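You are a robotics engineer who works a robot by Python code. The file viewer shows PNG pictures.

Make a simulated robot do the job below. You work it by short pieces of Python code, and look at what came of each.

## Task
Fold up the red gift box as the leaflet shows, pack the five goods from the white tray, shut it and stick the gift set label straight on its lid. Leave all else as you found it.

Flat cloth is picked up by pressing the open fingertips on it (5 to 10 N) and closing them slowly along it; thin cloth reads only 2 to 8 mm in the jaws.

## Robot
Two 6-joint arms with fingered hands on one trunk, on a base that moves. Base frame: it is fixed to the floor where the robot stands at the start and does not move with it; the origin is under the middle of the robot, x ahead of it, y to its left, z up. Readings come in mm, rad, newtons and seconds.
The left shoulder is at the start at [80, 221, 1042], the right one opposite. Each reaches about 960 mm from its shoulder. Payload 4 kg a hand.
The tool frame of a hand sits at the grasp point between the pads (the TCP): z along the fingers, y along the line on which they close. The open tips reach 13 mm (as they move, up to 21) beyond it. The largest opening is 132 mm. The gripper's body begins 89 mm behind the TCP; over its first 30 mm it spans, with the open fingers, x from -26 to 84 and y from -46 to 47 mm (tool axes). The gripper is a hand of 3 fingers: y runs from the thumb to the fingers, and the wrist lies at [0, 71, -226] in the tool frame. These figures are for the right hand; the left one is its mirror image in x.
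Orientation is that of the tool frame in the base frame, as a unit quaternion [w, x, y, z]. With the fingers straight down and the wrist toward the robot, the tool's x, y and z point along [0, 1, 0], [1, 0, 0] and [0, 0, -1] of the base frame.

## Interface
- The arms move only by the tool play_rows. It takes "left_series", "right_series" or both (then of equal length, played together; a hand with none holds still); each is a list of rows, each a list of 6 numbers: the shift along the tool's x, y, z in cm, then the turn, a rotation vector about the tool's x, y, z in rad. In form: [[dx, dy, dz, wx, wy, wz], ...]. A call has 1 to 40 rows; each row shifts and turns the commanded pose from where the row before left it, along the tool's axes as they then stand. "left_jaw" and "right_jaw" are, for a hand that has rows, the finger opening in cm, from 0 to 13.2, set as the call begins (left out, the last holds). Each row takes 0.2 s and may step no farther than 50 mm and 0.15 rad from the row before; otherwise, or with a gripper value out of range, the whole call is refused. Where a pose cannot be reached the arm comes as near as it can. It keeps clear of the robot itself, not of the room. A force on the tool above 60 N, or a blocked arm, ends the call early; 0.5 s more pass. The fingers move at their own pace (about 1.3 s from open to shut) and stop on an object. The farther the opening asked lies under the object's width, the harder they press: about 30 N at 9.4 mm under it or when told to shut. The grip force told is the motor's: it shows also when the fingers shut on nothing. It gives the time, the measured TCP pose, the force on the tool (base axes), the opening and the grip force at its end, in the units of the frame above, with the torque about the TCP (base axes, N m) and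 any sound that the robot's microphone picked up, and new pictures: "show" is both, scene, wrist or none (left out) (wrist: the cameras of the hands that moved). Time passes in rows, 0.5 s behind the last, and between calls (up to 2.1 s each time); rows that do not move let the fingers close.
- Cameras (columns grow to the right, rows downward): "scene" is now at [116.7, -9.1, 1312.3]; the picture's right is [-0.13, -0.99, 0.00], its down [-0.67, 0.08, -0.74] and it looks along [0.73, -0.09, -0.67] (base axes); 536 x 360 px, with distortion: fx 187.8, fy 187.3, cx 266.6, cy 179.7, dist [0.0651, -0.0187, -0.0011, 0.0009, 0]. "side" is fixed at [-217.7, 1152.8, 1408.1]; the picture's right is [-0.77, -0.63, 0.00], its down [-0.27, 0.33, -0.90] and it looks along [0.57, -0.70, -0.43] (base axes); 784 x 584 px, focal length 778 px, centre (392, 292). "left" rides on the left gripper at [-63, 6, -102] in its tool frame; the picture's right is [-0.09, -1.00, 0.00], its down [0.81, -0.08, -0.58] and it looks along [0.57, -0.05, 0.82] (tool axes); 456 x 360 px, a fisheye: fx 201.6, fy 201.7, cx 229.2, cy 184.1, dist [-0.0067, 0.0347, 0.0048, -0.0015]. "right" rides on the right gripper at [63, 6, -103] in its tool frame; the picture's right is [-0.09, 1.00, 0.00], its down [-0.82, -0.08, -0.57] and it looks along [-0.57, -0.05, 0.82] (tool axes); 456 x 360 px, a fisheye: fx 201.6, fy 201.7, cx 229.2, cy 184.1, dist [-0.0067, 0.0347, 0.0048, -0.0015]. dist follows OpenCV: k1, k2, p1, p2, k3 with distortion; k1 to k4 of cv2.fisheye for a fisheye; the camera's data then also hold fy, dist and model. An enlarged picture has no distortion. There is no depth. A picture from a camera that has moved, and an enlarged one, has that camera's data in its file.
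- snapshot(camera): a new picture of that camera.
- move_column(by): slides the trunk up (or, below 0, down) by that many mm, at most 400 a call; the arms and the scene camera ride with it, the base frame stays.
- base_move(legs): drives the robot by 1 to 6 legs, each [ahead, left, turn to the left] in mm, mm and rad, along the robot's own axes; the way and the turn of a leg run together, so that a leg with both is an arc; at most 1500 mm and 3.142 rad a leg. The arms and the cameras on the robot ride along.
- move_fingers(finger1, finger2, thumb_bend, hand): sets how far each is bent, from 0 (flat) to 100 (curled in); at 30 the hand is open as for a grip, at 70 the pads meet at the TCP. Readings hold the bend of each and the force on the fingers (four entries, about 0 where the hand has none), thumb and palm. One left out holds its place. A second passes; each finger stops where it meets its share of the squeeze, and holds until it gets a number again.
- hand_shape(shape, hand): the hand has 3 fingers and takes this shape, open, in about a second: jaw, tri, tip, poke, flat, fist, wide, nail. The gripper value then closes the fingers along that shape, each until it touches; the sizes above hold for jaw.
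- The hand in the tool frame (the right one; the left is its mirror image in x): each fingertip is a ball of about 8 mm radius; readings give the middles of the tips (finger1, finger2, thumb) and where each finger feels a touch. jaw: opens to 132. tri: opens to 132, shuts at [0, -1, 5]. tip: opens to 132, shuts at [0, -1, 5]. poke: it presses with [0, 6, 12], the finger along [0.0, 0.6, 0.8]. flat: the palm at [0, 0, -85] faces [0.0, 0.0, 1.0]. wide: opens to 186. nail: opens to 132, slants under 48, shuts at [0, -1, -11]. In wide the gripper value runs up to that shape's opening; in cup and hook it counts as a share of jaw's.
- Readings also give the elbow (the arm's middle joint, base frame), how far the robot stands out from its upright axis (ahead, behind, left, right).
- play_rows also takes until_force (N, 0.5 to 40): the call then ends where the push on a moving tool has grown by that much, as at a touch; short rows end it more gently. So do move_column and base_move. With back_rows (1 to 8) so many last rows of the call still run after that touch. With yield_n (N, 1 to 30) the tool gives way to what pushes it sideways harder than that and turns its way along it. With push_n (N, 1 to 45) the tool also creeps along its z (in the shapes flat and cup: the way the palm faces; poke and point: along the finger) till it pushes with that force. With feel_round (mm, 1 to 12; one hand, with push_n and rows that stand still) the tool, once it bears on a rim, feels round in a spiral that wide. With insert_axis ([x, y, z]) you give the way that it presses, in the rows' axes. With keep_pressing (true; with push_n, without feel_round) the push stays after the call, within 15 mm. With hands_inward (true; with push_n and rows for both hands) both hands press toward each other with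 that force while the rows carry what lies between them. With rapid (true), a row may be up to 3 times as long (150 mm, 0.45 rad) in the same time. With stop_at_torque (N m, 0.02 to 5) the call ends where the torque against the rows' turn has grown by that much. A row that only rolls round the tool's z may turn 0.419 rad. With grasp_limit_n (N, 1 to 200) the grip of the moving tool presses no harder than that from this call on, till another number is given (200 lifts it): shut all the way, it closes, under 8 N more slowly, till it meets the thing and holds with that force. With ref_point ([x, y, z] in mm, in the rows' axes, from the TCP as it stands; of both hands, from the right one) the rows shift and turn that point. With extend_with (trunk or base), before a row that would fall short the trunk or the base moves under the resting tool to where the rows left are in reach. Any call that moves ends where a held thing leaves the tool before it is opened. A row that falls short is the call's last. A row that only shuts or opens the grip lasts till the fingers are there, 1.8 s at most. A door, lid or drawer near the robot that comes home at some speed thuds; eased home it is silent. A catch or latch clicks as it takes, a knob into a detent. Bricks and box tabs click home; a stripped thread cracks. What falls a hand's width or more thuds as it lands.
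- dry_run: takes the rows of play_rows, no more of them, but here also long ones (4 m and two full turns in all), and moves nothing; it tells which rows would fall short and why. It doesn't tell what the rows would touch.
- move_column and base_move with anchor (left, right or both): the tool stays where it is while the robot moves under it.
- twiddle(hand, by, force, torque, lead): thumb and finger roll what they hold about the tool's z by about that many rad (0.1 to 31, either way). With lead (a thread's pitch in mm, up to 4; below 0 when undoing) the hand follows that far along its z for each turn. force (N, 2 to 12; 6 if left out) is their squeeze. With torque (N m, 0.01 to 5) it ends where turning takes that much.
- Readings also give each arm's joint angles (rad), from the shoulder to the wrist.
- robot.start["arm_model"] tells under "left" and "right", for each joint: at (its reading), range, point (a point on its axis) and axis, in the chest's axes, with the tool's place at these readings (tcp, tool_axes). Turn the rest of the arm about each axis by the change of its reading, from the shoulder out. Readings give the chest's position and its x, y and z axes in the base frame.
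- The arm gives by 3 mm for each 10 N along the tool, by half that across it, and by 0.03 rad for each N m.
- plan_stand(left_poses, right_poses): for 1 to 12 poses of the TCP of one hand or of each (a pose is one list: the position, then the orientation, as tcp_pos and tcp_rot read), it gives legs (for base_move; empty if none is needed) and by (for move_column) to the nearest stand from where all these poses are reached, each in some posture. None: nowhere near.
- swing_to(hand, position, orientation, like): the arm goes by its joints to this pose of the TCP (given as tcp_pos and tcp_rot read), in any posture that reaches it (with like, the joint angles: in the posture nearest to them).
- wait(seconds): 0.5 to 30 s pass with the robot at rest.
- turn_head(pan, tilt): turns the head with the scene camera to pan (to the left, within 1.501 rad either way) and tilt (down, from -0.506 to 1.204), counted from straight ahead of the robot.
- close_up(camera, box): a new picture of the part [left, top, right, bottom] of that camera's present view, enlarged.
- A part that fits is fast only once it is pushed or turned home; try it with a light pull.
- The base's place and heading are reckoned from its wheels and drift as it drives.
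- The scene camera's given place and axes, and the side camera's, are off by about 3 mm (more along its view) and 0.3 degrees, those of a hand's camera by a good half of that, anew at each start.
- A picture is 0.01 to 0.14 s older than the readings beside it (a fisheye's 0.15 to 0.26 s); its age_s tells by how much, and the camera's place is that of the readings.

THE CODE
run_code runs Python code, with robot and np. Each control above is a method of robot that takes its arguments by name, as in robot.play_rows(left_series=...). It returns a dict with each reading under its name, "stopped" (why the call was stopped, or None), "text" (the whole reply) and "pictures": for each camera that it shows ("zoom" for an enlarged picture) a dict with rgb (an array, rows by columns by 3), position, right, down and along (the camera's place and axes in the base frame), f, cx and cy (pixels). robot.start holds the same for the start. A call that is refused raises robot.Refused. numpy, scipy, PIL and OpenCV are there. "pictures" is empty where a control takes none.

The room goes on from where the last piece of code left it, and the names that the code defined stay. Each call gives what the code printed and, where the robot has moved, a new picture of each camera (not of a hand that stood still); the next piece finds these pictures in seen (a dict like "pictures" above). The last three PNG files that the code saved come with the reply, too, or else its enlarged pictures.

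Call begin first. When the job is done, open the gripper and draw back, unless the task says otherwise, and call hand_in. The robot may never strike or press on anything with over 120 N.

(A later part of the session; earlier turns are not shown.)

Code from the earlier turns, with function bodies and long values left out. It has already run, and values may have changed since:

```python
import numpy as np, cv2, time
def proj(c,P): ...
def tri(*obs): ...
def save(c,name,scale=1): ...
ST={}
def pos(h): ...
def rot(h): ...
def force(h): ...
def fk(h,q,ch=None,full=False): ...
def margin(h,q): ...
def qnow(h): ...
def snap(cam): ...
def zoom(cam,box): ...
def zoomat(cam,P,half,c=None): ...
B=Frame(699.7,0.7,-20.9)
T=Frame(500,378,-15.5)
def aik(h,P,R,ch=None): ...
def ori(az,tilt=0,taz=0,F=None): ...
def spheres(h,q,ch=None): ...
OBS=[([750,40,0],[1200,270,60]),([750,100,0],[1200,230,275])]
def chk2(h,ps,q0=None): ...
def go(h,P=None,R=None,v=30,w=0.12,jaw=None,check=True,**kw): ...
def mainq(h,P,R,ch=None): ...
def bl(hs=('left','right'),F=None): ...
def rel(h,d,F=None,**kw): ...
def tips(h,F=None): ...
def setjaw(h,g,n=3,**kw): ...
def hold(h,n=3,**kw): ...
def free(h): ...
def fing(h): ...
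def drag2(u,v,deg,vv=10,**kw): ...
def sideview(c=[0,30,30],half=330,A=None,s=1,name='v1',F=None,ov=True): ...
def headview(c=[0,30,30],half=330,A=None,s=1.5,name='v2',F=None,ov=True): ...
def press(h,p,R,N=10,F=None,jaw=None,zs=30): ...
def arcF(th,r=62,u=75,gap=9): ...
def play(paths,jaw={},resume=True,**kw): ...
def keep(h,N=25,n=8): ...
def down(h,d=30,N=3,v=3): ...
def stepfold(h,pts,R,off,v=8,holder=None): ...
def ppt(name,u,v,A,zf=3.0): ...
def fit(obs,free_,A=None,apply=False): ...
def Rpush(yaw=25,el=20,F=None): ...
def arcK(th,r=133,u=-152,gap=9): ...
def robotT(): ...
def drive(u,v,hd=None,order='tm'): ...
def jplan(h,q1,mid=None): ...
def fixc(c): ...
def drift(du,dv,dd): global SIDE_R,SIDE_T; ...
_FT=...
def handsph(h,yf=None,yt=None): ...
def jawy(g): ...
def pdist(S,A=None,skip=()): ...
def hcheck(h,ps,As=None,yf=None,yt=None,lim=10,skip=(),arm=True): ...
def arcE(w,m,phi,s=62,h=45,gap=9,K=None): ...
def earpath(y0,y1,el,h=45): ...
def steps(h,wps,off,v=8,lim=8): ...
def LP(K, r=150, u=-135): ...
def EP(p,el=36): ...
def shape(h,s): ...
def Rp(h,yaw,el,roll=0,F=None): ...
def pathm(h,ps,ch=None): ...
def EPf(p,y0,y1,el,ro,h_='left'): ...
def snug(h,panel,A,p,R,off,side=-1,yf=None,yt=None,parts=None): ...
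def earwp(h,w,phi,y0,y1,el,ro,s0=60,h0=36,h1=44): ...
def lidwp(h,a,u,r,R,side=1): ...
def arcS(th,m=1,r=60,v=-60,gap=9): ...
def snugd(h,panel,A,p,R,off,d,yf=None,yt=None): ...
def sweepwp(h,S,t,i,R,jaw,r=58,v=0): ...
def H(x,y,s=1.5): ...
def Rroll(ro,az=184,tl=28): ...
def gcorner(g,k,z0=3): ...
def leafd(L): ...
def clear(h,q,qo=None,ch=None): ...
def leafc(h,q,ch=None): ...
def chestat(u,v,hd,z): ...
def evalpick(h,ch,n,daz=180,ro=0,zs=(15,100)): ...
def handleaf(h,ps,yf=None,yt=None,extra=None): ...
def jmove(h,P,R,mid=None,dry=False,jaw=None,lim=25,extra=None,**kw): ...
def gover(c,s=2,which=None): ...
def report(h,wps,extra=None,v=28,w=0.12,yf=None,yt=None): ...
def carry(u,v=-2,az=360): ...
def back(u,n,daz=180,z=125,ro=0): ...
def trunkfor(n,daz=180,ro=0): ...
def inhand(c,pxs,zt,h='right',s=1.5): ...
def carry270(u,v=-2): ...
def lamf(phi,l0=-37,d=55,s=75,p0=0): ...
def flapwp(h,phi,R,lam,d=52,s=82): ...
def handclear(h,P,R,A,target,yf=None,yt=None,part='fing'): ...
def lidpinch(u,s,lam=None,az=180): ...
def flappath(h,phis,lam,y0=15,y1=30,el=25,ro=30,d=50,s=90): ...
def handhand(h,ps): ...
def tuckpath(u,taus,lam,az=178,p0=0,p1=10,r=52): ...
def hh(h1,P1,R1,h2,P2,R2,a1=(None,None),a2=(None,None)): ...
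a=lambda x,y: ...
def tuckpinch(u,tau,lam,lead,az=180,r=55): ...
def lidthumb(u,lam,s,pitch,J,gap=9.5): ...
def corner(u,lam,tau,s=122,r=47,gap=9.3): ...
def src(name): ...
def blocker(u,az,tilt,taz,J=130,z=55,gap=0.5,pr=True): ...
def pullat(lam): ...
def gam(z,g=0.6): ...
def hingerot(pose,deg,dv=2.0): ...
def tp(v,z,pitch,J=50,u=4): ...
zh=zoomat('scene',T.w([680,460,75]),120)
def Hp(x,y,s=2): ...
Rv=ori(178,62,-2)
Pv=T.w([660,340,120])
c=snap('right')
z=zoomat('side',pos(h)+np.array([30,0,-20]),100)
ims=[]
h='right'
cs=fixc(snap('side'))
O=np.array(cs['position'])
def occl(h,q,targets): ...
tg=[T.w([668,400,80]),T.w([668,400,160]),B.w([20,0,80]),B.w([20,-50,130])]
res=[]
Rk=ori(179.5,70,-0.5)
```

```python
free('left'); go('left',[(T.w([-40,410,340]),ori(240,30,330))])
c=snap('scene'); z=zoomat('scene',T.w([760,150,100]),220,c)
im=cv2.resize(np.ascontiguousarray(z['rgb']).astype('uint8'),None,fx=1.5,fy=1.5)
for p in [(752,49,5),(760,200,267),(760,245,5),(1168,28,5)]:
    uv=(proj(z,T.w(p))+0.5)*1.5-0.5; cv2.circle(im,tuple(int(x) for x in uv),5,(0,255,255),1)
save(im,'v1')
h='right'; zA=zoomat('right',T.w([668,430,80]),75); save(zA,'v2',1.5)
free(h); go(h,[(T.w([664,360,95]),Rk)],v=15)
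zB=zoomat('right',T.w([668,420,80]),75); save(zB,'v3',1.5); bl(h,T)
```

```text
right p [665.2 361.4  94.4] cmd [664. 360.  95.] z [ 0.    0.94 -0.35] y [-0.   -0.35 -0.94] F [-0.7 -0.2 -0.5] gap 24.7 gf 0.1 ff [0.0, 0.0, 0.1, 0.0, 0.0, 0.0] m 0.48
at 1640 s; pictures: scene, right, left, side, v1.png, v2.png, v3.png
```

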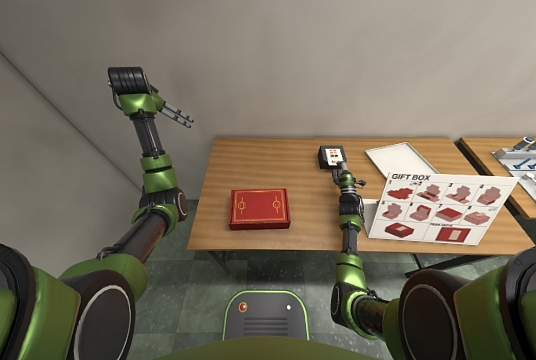

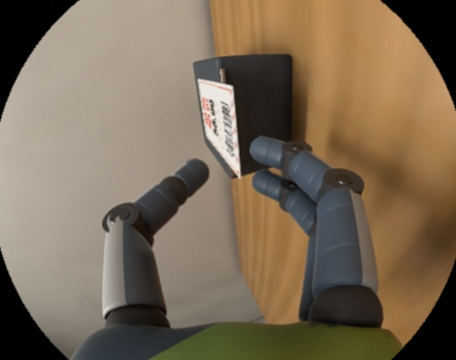

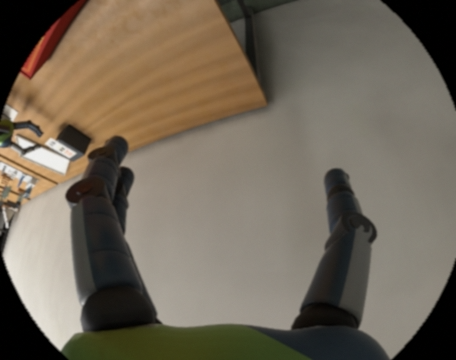

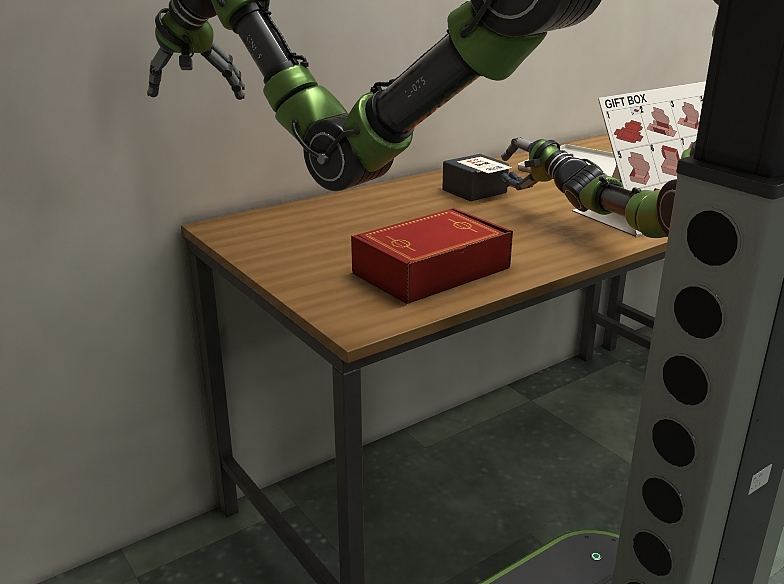

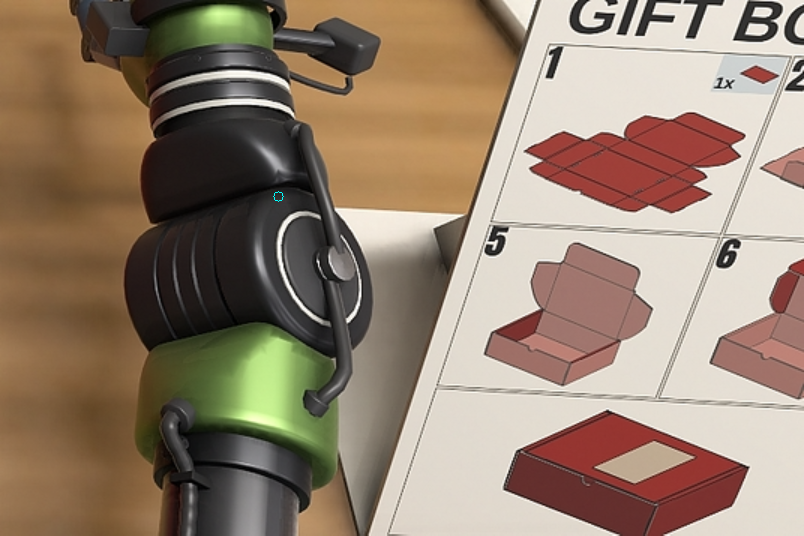

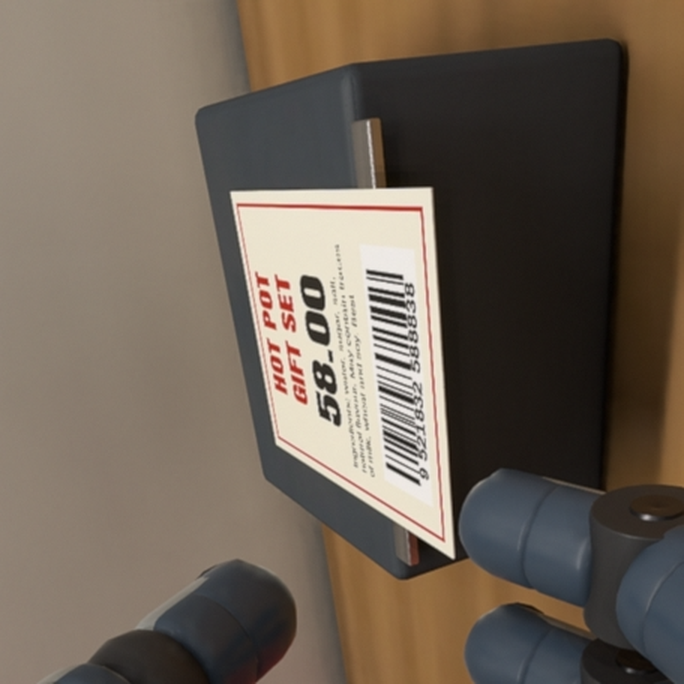

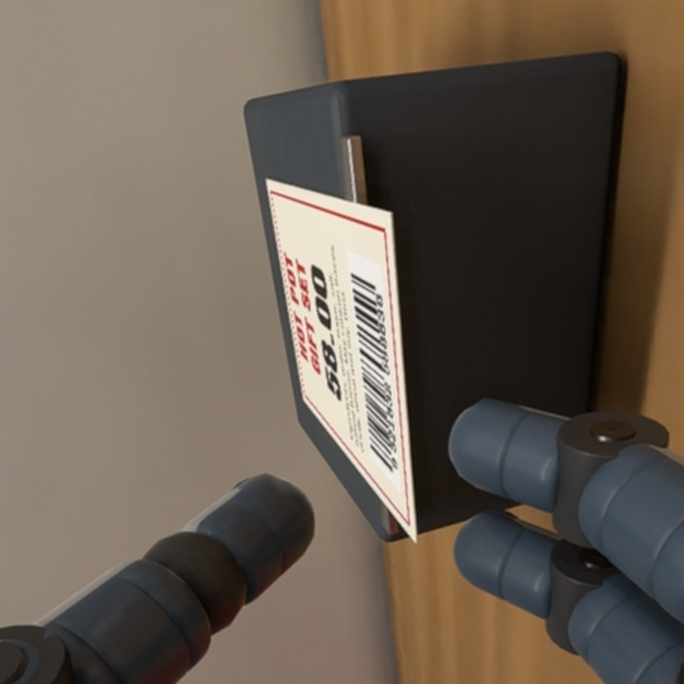

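```python
LC={}
for nm,a_,b_,c_ in [('TL',(274,448),(302,400),(420,279)),('TR',(230,191),(265,179),(590,281)),('BR',(432,187),(392,211),(644,476)),('BL',(455,558),(417,542),(463,474)),('barR',(380,118),(360,136),(659,435))]:
    p,e=tri((zA,Hp(*a_,1.5)),(zB,Hp(*b_,1.5)),(zh,Hp(*c_))); p2,e2=tri((zA,Hp(*a_,1.5)),(zB,Hp(*b_,1.5))); LC[nm]=T.l(p); print(nm,T.l(p).round(1),e,T.l(p2).round(1),e2)
d=(LC['TL']+LC['TR']-LC['BL']-LC['BR'])/2; print('yaw',np.degrees(np.arctan2(-d[0],d[1])),'len',np.linalg.norm(d),'w',np.linalg.norm(LC['BR']-LC['BL']),np.linalg.norm(LC['TR']-LC['TL']))
z=zoomat('scene',T.w([740,150,100]),200); save(z,'v1',1.5)
z=zoomat('side',T.w([670,330,80]),220); save(z,'v2')
```

```text
TL [633.  505.2  76.9] [0.6, 1.0, 1.2] [631.7 510.3  76. ] [0.4, 0.4]
TR [709.4 503.9  77. ] [0.6, 0.4, 1.0] [709.8 502.   77.8] [0.2, 0.2]
BR [708.9 391.4  75.6] [0.7, 0.9, 1.6] [709.6 390.2  76.9] [0.0, 0.0]
BL [632.5 392.6  74.8] [0.4, 1.1, 1.4] [634.3 390.8  76.3] [0.3, 0.3]
barR [721.  415.7  72.8] [0.4, 0.4, 0.6] [721.3 413.   74.2] [0.1, 0.1]
yaw -0.247814949447657 len 112.51338124554951 w 76.42834801175026 76.32333207128231
at 1640 s; pictures: v1.png, v2.png
```

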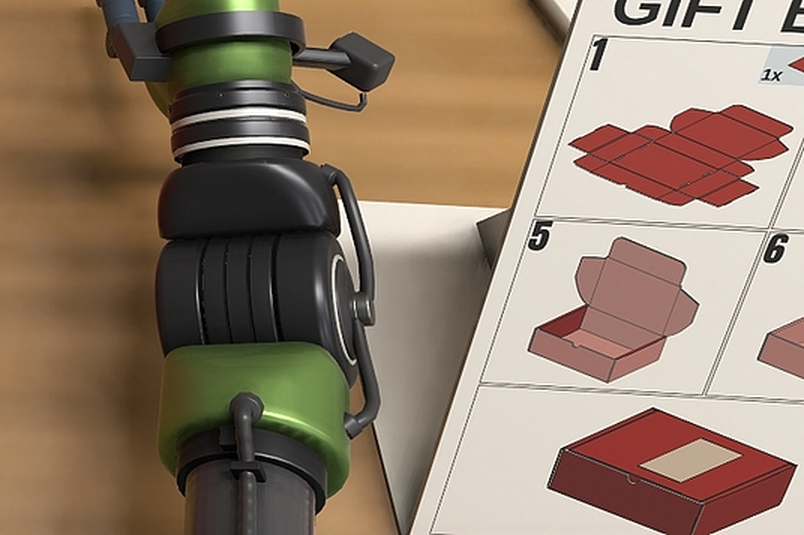

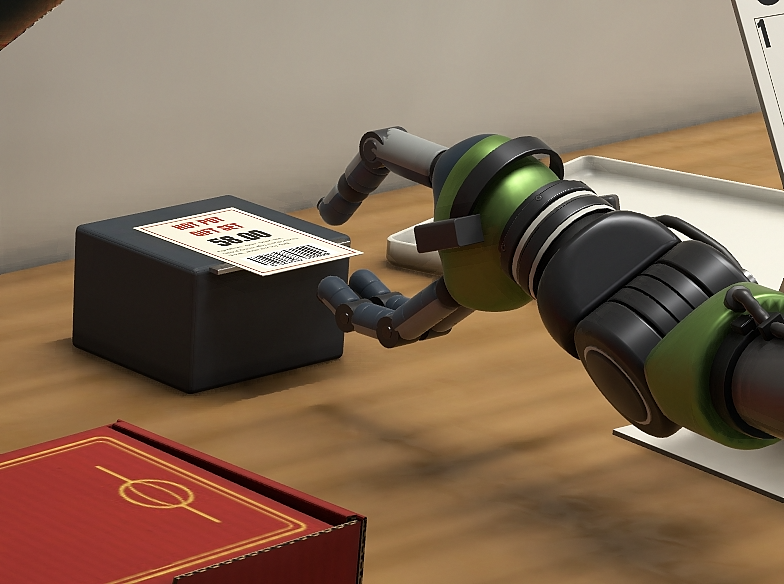

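```python
h='right'; Rk=ori(179.75,70,-0.25)
free(h); go(h,[(T.w([670,368,78]),Rk)],v=10)
go(h,[(T.w([670.3,400,77.3]),Rk)],v=5,until_force=1.5); hold(h,2)
bl(h,T); print(tips(h).round(1))
z=zoomat('right',T.w([671,410,77]),60); save(z,'v1',1.5)
z=zoomat('side',T.w([671,410,77]),80); save(z,'v2')
z=zoomat('scene',T.w([671,420,77]),100); save(z,'v3',1.5)
```

```text
right p [668.9 399.1  79.2] cmd [670.3 400.   77.3] z [ 0.    0.94 -0.34] y [-0.   -0.34 -0.94] F [ 0.4 -0.2  0.1] gap 24.7 gf 0.1 ff [0.1, 0.1, 0.0, 0.1, 0.0, 0.0] m 0.39
[[681.  396.9  57.5]
 [656.9 397.7  57. ]
 [669.  410.3  98.1]]
at 1644 s; pictures: scene, right, side, v1.png, v2.png, v3.png
```

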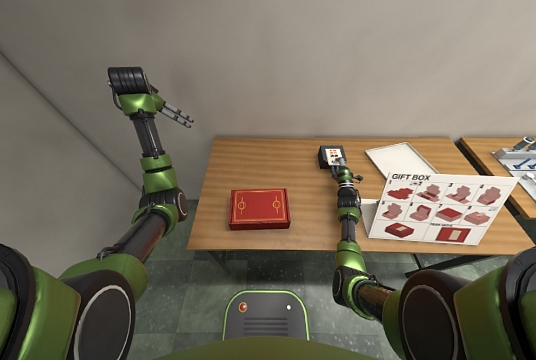

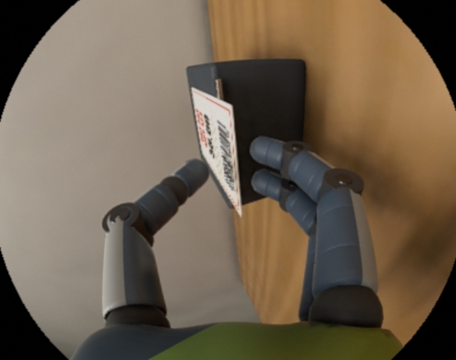

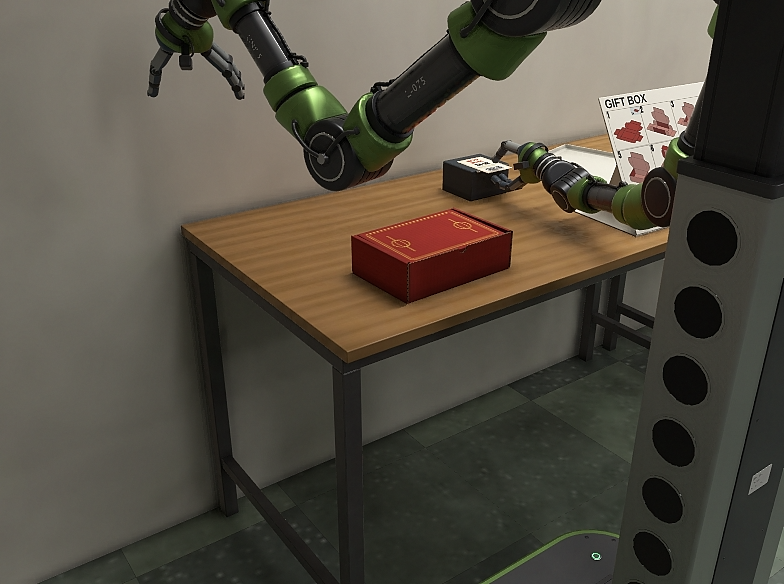

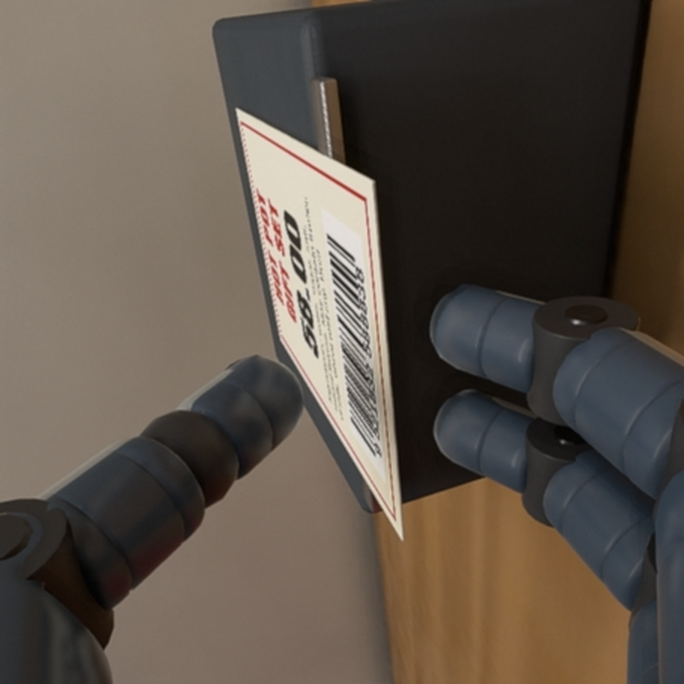

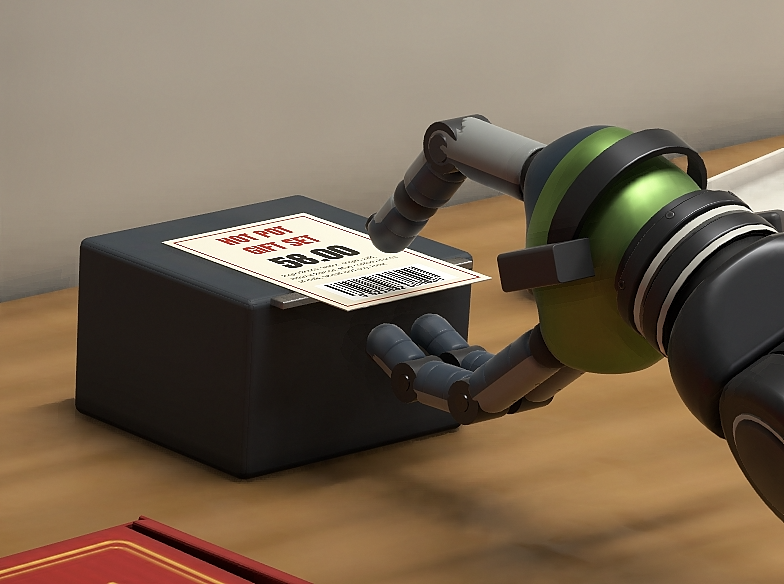

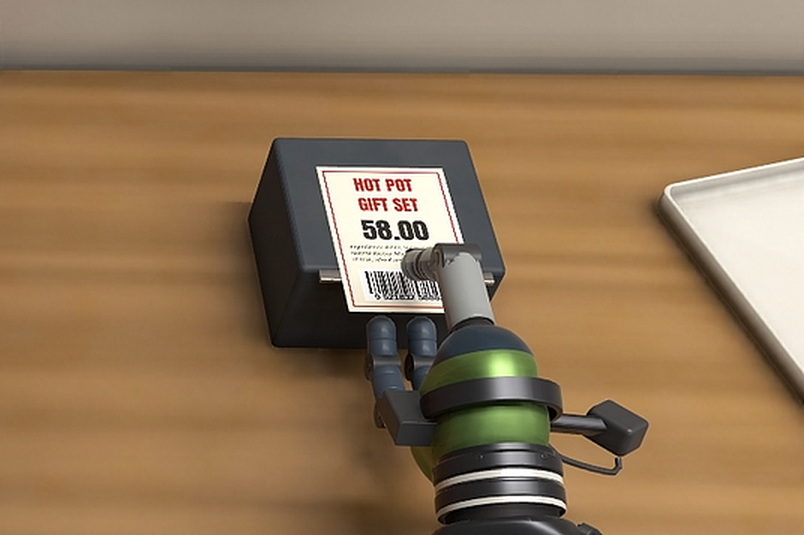

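```python
h='right'
rel(h,[2.0,3.0,-1.0],v=2); setjaw(h,10,4); bl(h,T); print(tips(h).round(1))
z=zoomat('right',T.w([671,410,77]),50); save(z,'v1',1.5)
r=setjaw(h,0,8,grasp_limit_n=8); bl(h,T); print(tips(h).round(1), ST[h+'_fingertips'])
z=zoomat('right',T.w([671,410,77]),50); save(z,'v2',1.5)
z=zoomat('side',T.w([671,410,77]),80); save(z,'v3')
```

```text
right p [672.4 402.1  78.4] cmd [672.3 403.   76.3] z [ 0.    0.94 -0.34] y [-0.   -0.34 -0.94] F [-0.2  0.1 -0.2] gap 9.0 gf 0.1 ff [0.0, 0.0, 0.0, 0.1, 0.0, 0.0] m 0.38
[[684.5 402.8  63.2]
 [660.2 403.5  65. ]
 [673.1 411.7  90.1]]
right p [672.4 402.1  78.5] cmd [672.3 403.   76.3] z [ 0.    0.94 -0.34] y [-0.   -0.34 -0.94] F [-0.   0.1  0.2] gap 0.1 gf 7.6 ff [3.4, 3.2, 0.0, 0.0, 6.8, 0.0] m 0.38
[[684.  404.   71. ]
 [660.5 404.8  71.5]
 [672.8 406.9  84. ]] [[11.6, 6.4, 4.4], [-11.9, 5.7, 4.9], [0.3, -6.8, 2.7]]
at 1648 s; pictures: scene, right, side, v1.png, v2.png, v3.png
```

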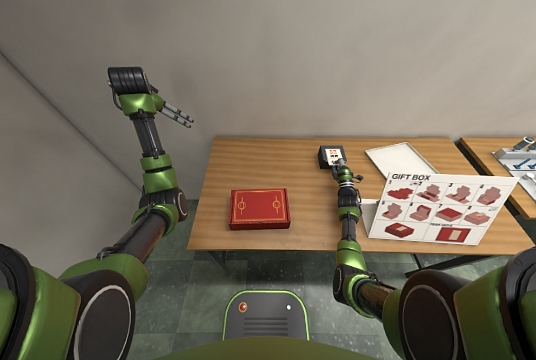

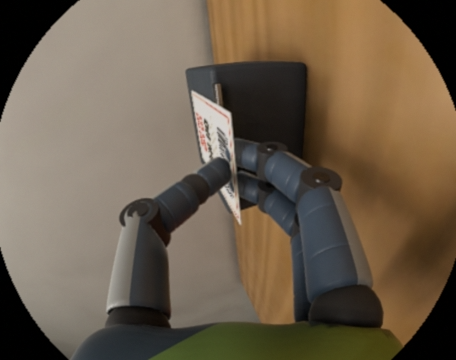

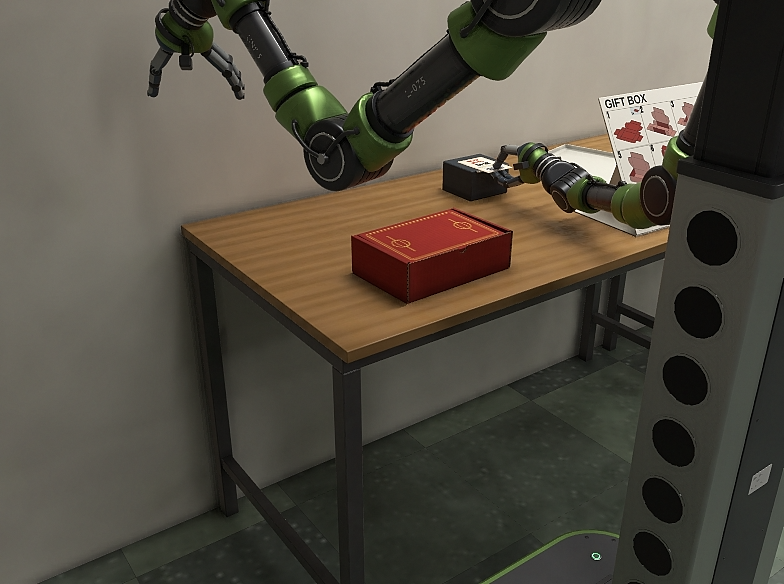

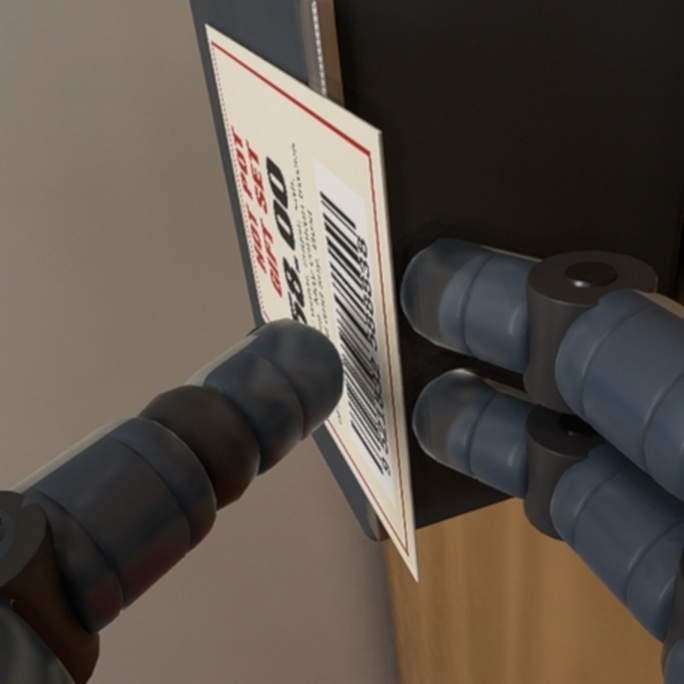

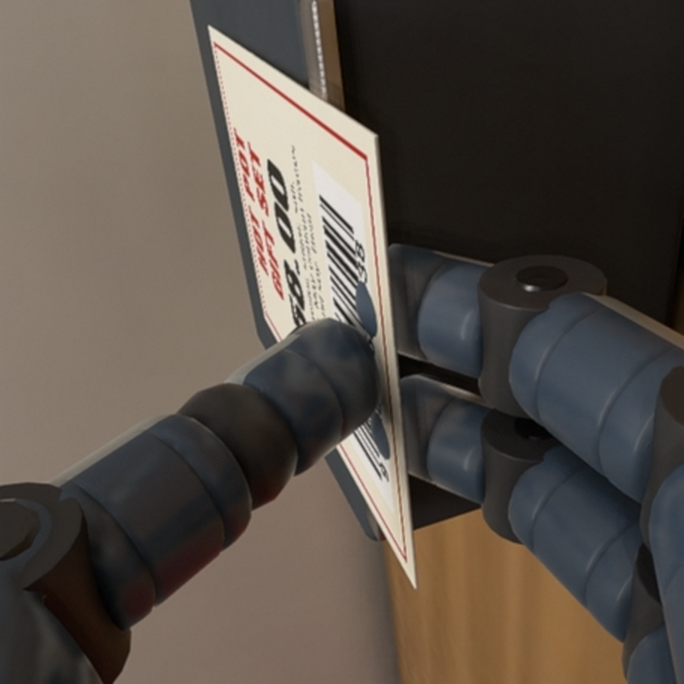

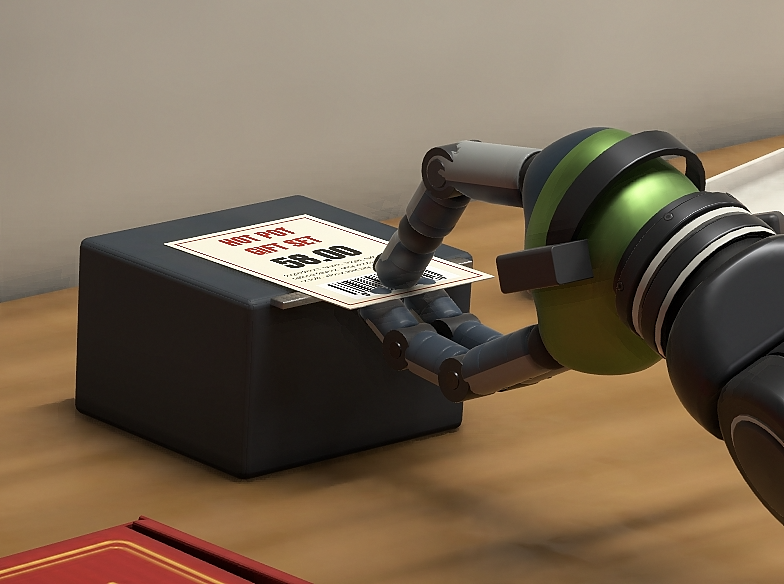

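```python
h='right'
ims=[]
for k in range(3):
    rel(h,[0,0.5*k,5],v=2); hold(h,3); bl(h,T)
    ims.append(zoomat('side',T.w([671,440,85]),90)['rgb'][80:440])
    if np.linalg.norm(force(h))>4: break
save(np.vstack(ims),'v1')
z=zoomat('right',T.w([671,420,85]),60); save(z,'v2',1.5)
```

```text
right p [672.5 401.   82.4] cmd [672.3 403.   81.3] z [ 0.    0.94 -0.34] y [-0.   -0.34 -0.94] F [-0.2  0.2  0.3] gap 0.1 gf 8.0 ff [3.5, 3.1, 0.0, 0.0, 6.6, 0.0] m 0.39
right p [671.4 401.4  88.7] cmd [672.3 403.5  86.3] z [ 0.    0.94 -0.35] y [-0.   -0.35 -0.94] F [ 0.1 -0.2  0.2] gap 0.1 gf 7.9 ff [3.3, 3.0, 0.0, 0.0, 6.4, 0.0] m 0.41
right p [671.7 403.3  92.3] cmd [672.3 404.5  91.3] z [ 0.    0.94 -0.35] y [-0.   -0.35 -0.94] F [-0.2 -0.3  0.2] gap 0.1 gf 8.2 ff [2.9, 3.3, 0.0, 0.0, 6.3, 0.0] m 0.42
at 1653 s; pictures: scene, right, side, v1.png, v2.png
```

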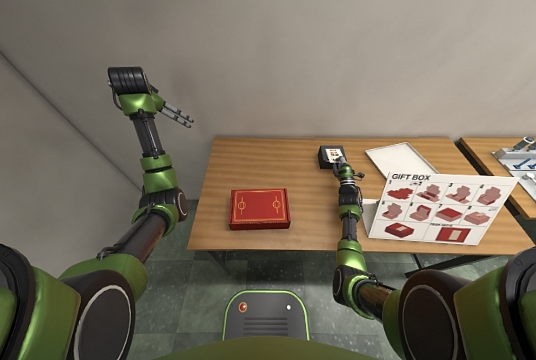

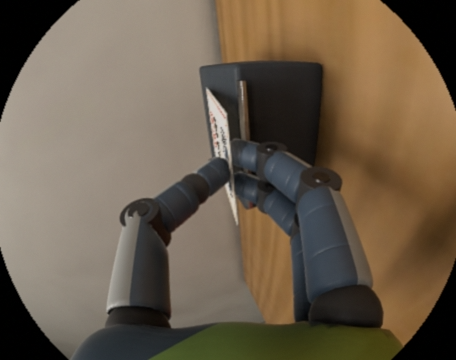

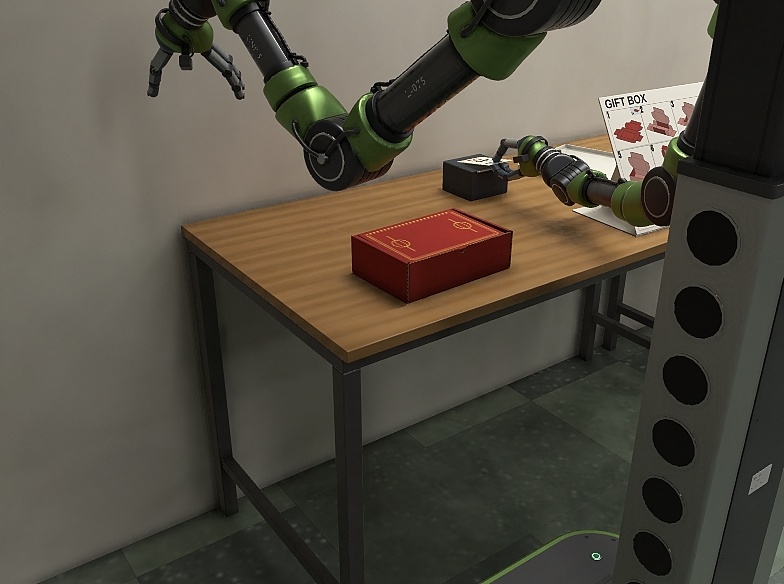

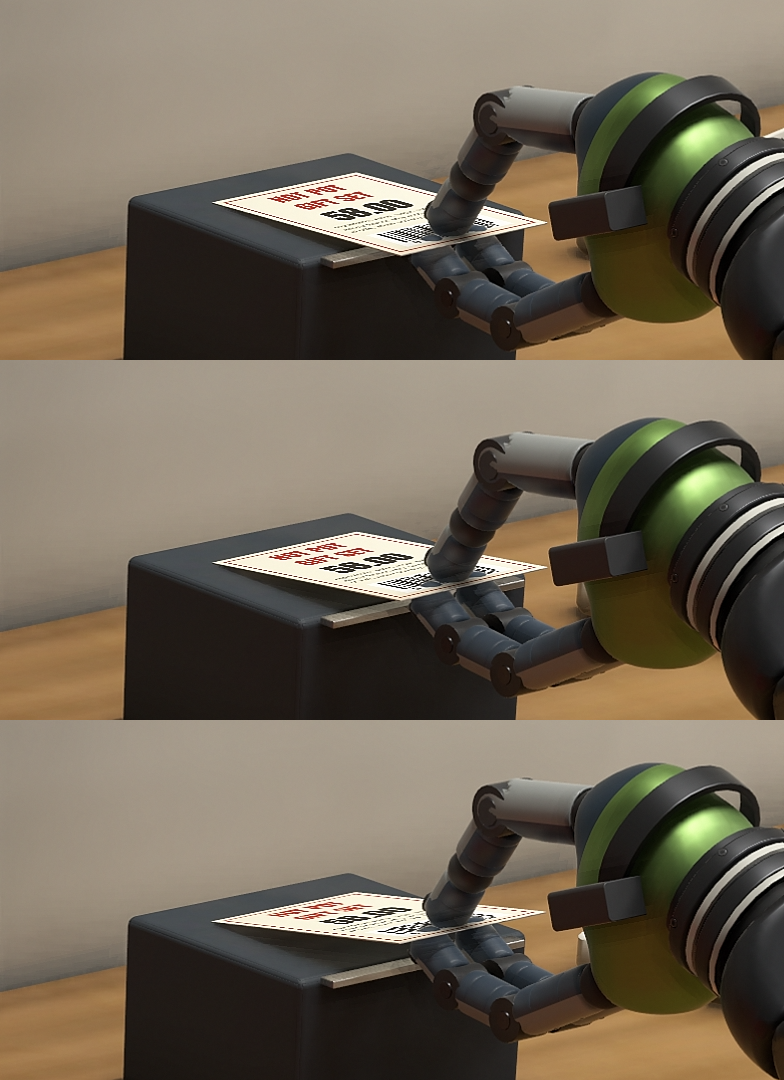

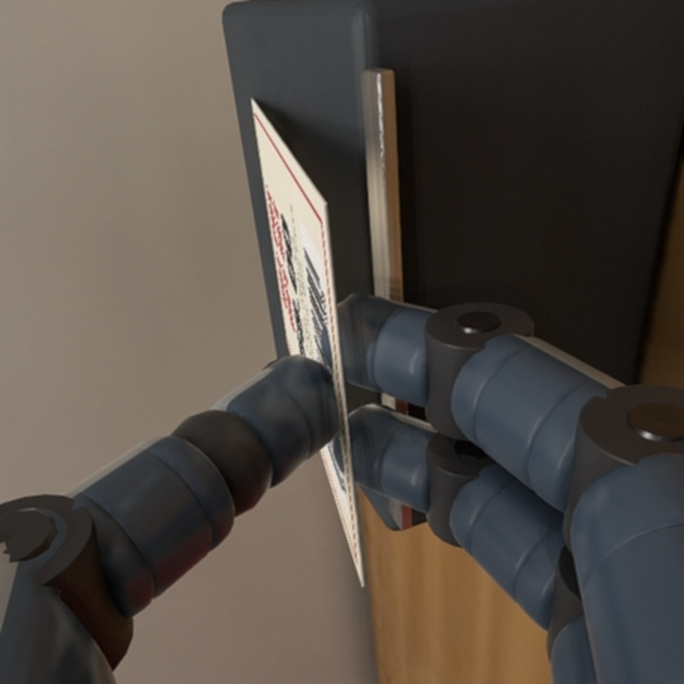

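```python
h='right'
ims=[]
for k in range(3):
    rel(h,[0,0,10],v=3); hold(h,3); bl(h,T)
    ims.append(zoomat('side',T.w([671,440,100]),100)['rgb'][80:440])
    if np.linalg.norm(force(h))>4: break
save(np.vstack(ims),'v1'); print(ST[h+'_fingertips'])
z=zoomat('right',pos(h)+rot(h)@[0,0,25],70); save(z,'v2',1.5)
```

```text
right p [671.  404.9 103. ] cmd [672.3 404.5 101.3] z [ 0.    0.94 -0.35] y [-0.   -0.35 -0.94] F [ 0.5  0.1 -0.1] gap 0.1 gf 7.7 ff [2.9, 3.2, 0.1, 0.0, 6.2, 0.0] m 0.45
right p [672.7 403.1 113.8] cmd [672.3 404.5 111.3] z [ 0.    0.94 -0.35] y [-0.   -0.35 -0.94] F [ 0.1 -0.1  0.1] gap 0.1 gf 8.0 ff [3.1, 3.2, 0.1, 0.0, 6.2, 0.1] m 0.49
right p [672.2 402.  122.2] cmd [672.3 404.5 121.3] z [ 0.    0.94 -0.35] y [-0.   -0.35 -0.94] F [ 0.1 -0.1  0. ] gap 0.1 gf 8.1 ff [3.0, 3.1, 0.0, 0.0, 6.3, 0.0] m 0.53
[[11.6, 6.4, 4.4], [-11.3, 5.2, 4.6], [-0.4, -8.0, 4.4]]
at 1659 s; pictures: scene, right, side, v1.png, v2.png
```

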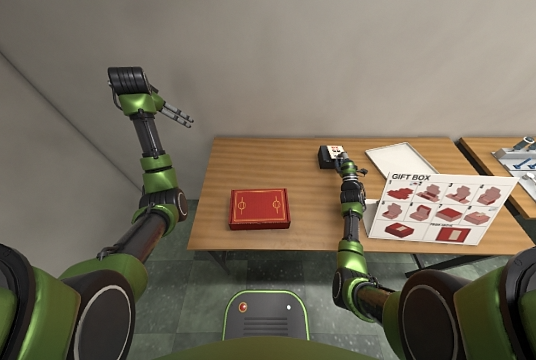

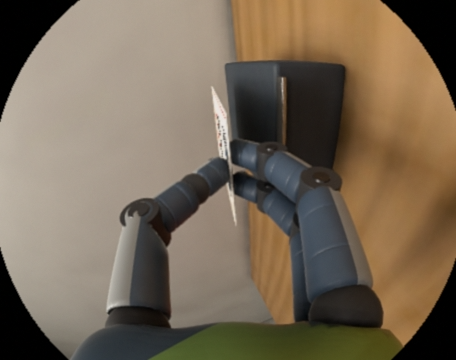

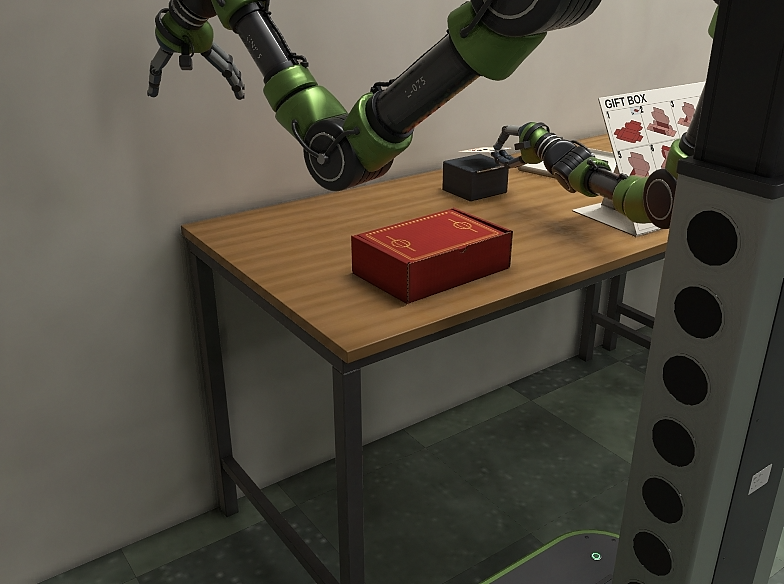

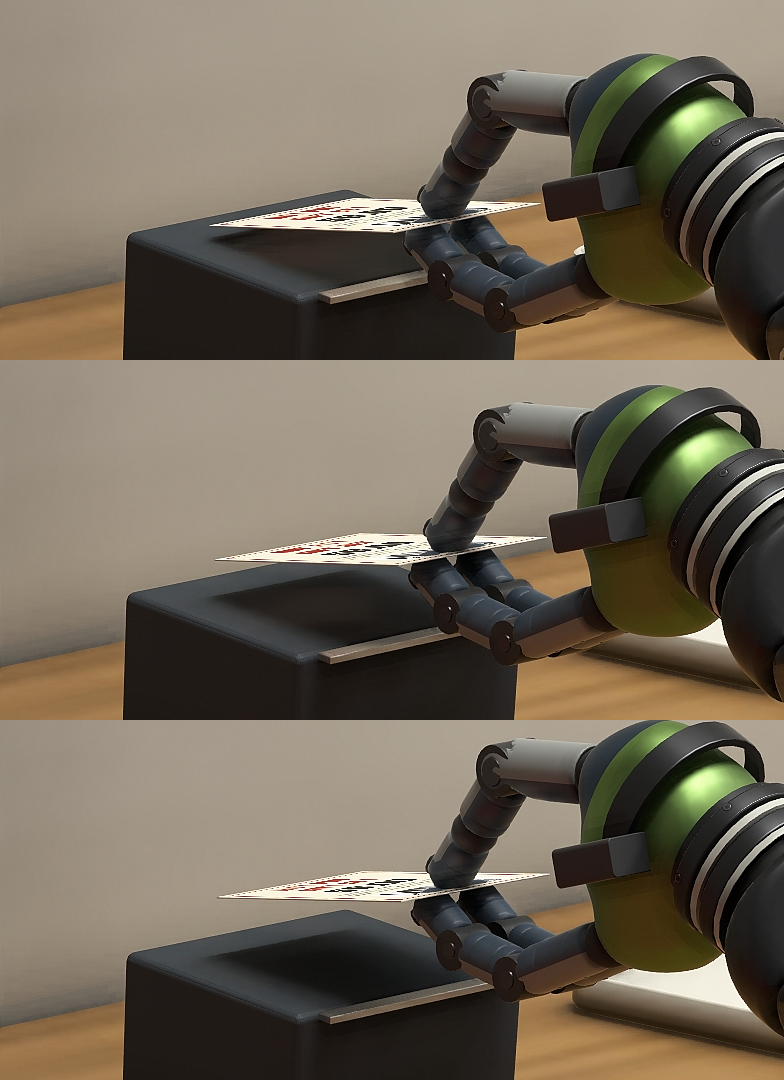

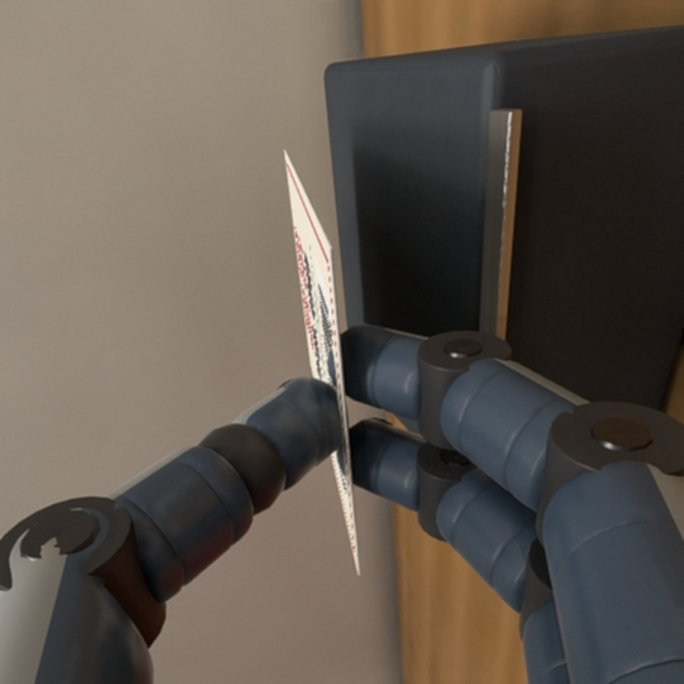

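```python
h='right'; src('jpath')
Rl=ori(180,62,0,B)
P1=T.w([640,400,190]); R1=ori(180,62,0)
c=report(h,[(T.w([665,400,160]),ori(180,66,0)),(P1,R1)],yf=6,yt=-8)[0]; q1=c['q']
P2=B.w([20,-42,190])
for q in aik(h,P2,Rl): print(q.round(2))
for q in aik(h,B.w([20,-42,109]),Rl): print(q.round(2),margin(h,q))
q2=[q for q in aik(h,P2,Rl) if q[5]<0][0]
print(_FT[:4].round(1))
```

```text
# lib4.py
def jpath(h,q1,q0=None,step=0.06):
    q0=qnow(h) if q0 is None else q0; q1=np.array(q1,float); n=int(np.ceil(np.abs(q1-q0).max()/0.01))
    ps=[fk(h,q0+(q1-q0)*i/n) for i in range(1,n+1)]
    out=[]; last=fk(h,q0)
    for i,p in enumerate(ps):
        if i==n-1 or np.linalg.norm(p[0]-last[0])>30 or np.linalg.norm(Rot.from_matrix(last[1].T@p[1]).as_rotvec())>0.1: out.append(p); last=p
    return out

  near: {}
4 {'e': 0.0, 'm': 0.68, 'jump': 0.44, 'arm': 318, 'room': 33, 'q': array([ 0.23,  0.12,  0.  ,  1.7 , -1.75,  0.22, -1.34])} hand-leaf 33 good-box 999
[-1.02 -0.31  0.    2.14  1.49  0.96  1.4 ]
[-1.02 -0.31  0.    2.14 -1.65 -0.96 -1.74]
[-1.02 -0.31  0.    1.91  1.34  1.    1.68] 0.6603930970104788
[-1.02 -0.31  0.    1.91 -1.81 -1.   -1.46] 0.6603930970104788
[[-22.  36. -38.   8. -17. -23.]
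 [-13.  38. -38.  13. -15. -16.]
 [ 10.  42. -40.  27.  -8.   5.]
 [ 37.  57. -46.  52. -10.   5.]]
at 1659 s; pictures: none, as the robot has not moved
```

```python
h='right'
go(h,[(T.w([665,400,160]),ori(180,66,0)),(P1,R1)],v=10,w=0.04)
q0=qnow(h); print(q0.round(2))
n=60; ps=[fk(h,q0+(q2-q0)*i/n) for i in range(1,n+1)]; ps[-1]=(P2,Rl)
tp_=T.l(np.array([p for p,_ in ps])); print(tp_[::6].round()); print([ (T.M.T@R)[:,2].round(2).tolist() for _,R in ps[::12]])
c=chk2(h,ps); print(c); w=hcheck(h,ps,None,6,-8,lim=60)
assert c['e']<0.01 and c['room']>20 and c['jump']<0.5
r=play({h:ps}); bl(h,B); print(qnow(h).round(2))
zs=zoomat('side',B.w([20,0,130]),220); save(zs,'v1')
zh=zoomat('scene',B.w([10,0,110]),190); save(zh,'v2',1.5)
```

```text
[ 0.23  0.12  0.    1.72 -1.79  0.22 -1.3 ]
[[630. 396. 195.]
 [576. 389. 199.]
 [525. 374. 202.]
 [479. 354. 204.]
 [438. 328. 205.]
 [403. 298. 205.]
 [373. 265. 203.]
 [349. 229. 201.]
 [332. 192. 198.]
 [320. 154. 194.]]
[[-0.0, 0.89, -0.46], [-0.01, 0.91, -0.41], [-0.02, 0.92, -0.39], [-0.03, 0.92, -0.39], [-0.03, 0.91, -0.42]]
{'e': 0.0, 'm': 0.43, 'jump': 0.02, 'arm': 177, 'room': 70, 'q': array([-1.02, -0.31,  0.  ,  2.14, -1.65, -0.96, -1.74])}
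  near: {'eFR': (57, 'arm', 8), 'eKR': (57, 'arm', 8), 'fR': (57, 'arm', 8), 'SR': (57, 'arm', 53), 'iR': (57, 'arm', 13)}
right p [ 19.4 -44.8 191.8] cmd [ 20. -42. 190.] z [ 0.01  0.88 -0.47] y [ 0.   -0.47 -0.88] F [-1.   0.1 -0.5] gap 0.1 gf 7.8 ff [3.4, 3.5, 0.1, 0.1, 6.8, 0.0] m 0.42
[-1.03 -0.31  0.    2.15 -1.65 -0.97 -1.75]
at 1674 s; pictures: scene, right, side, v1.png, v2.png
```

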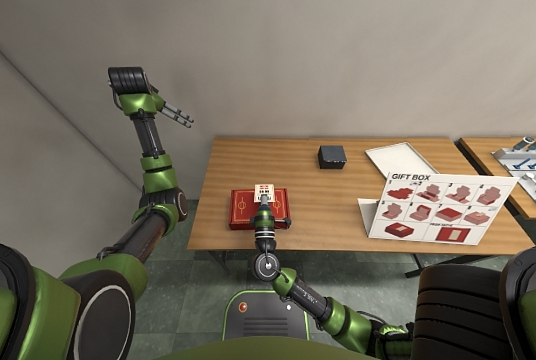

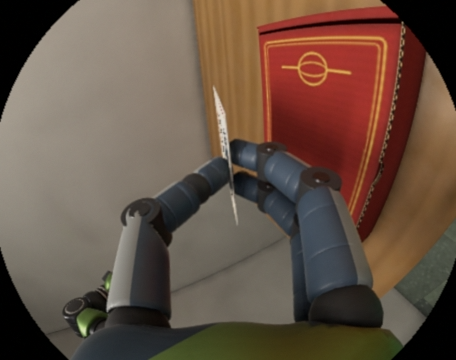

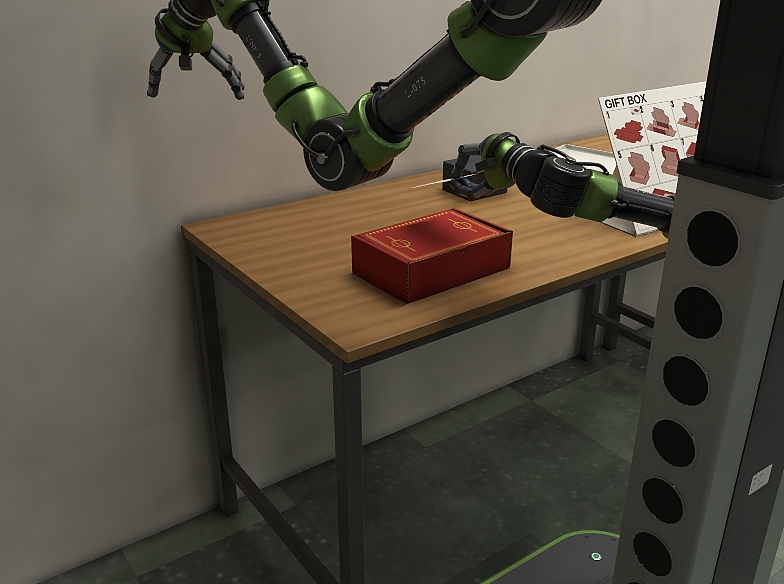

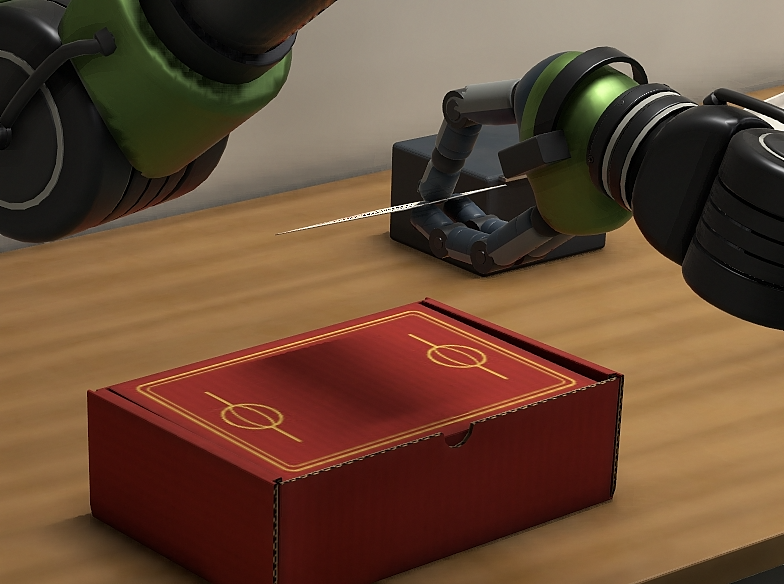

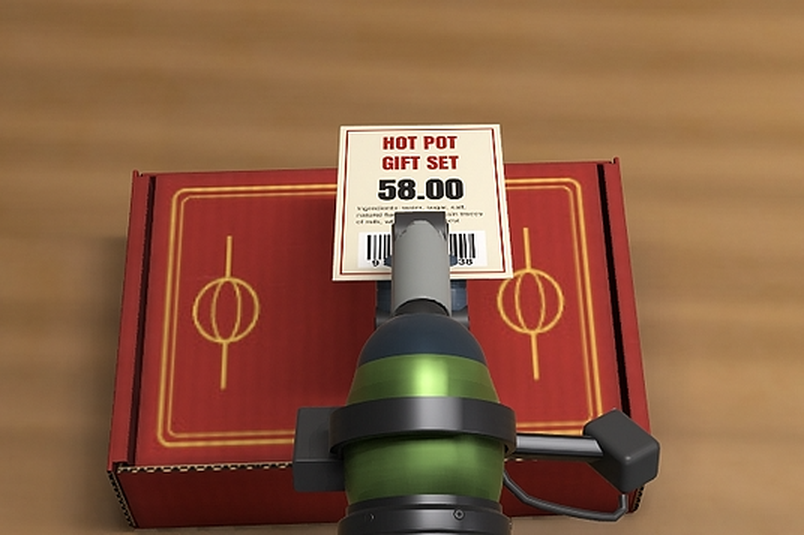

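```python
c=snap('scene')
z=zoom('scene',[408,205,498,265]); 
img=np.ascontiguousarray(z['rgb']).astype('uint8')
red=((img[...,0].astype(int)-img[...,1])>35)|(img.sum(2)<200)
save(img,'v1',2)
```

```text
at 1674 s; pictures: v1.png
```

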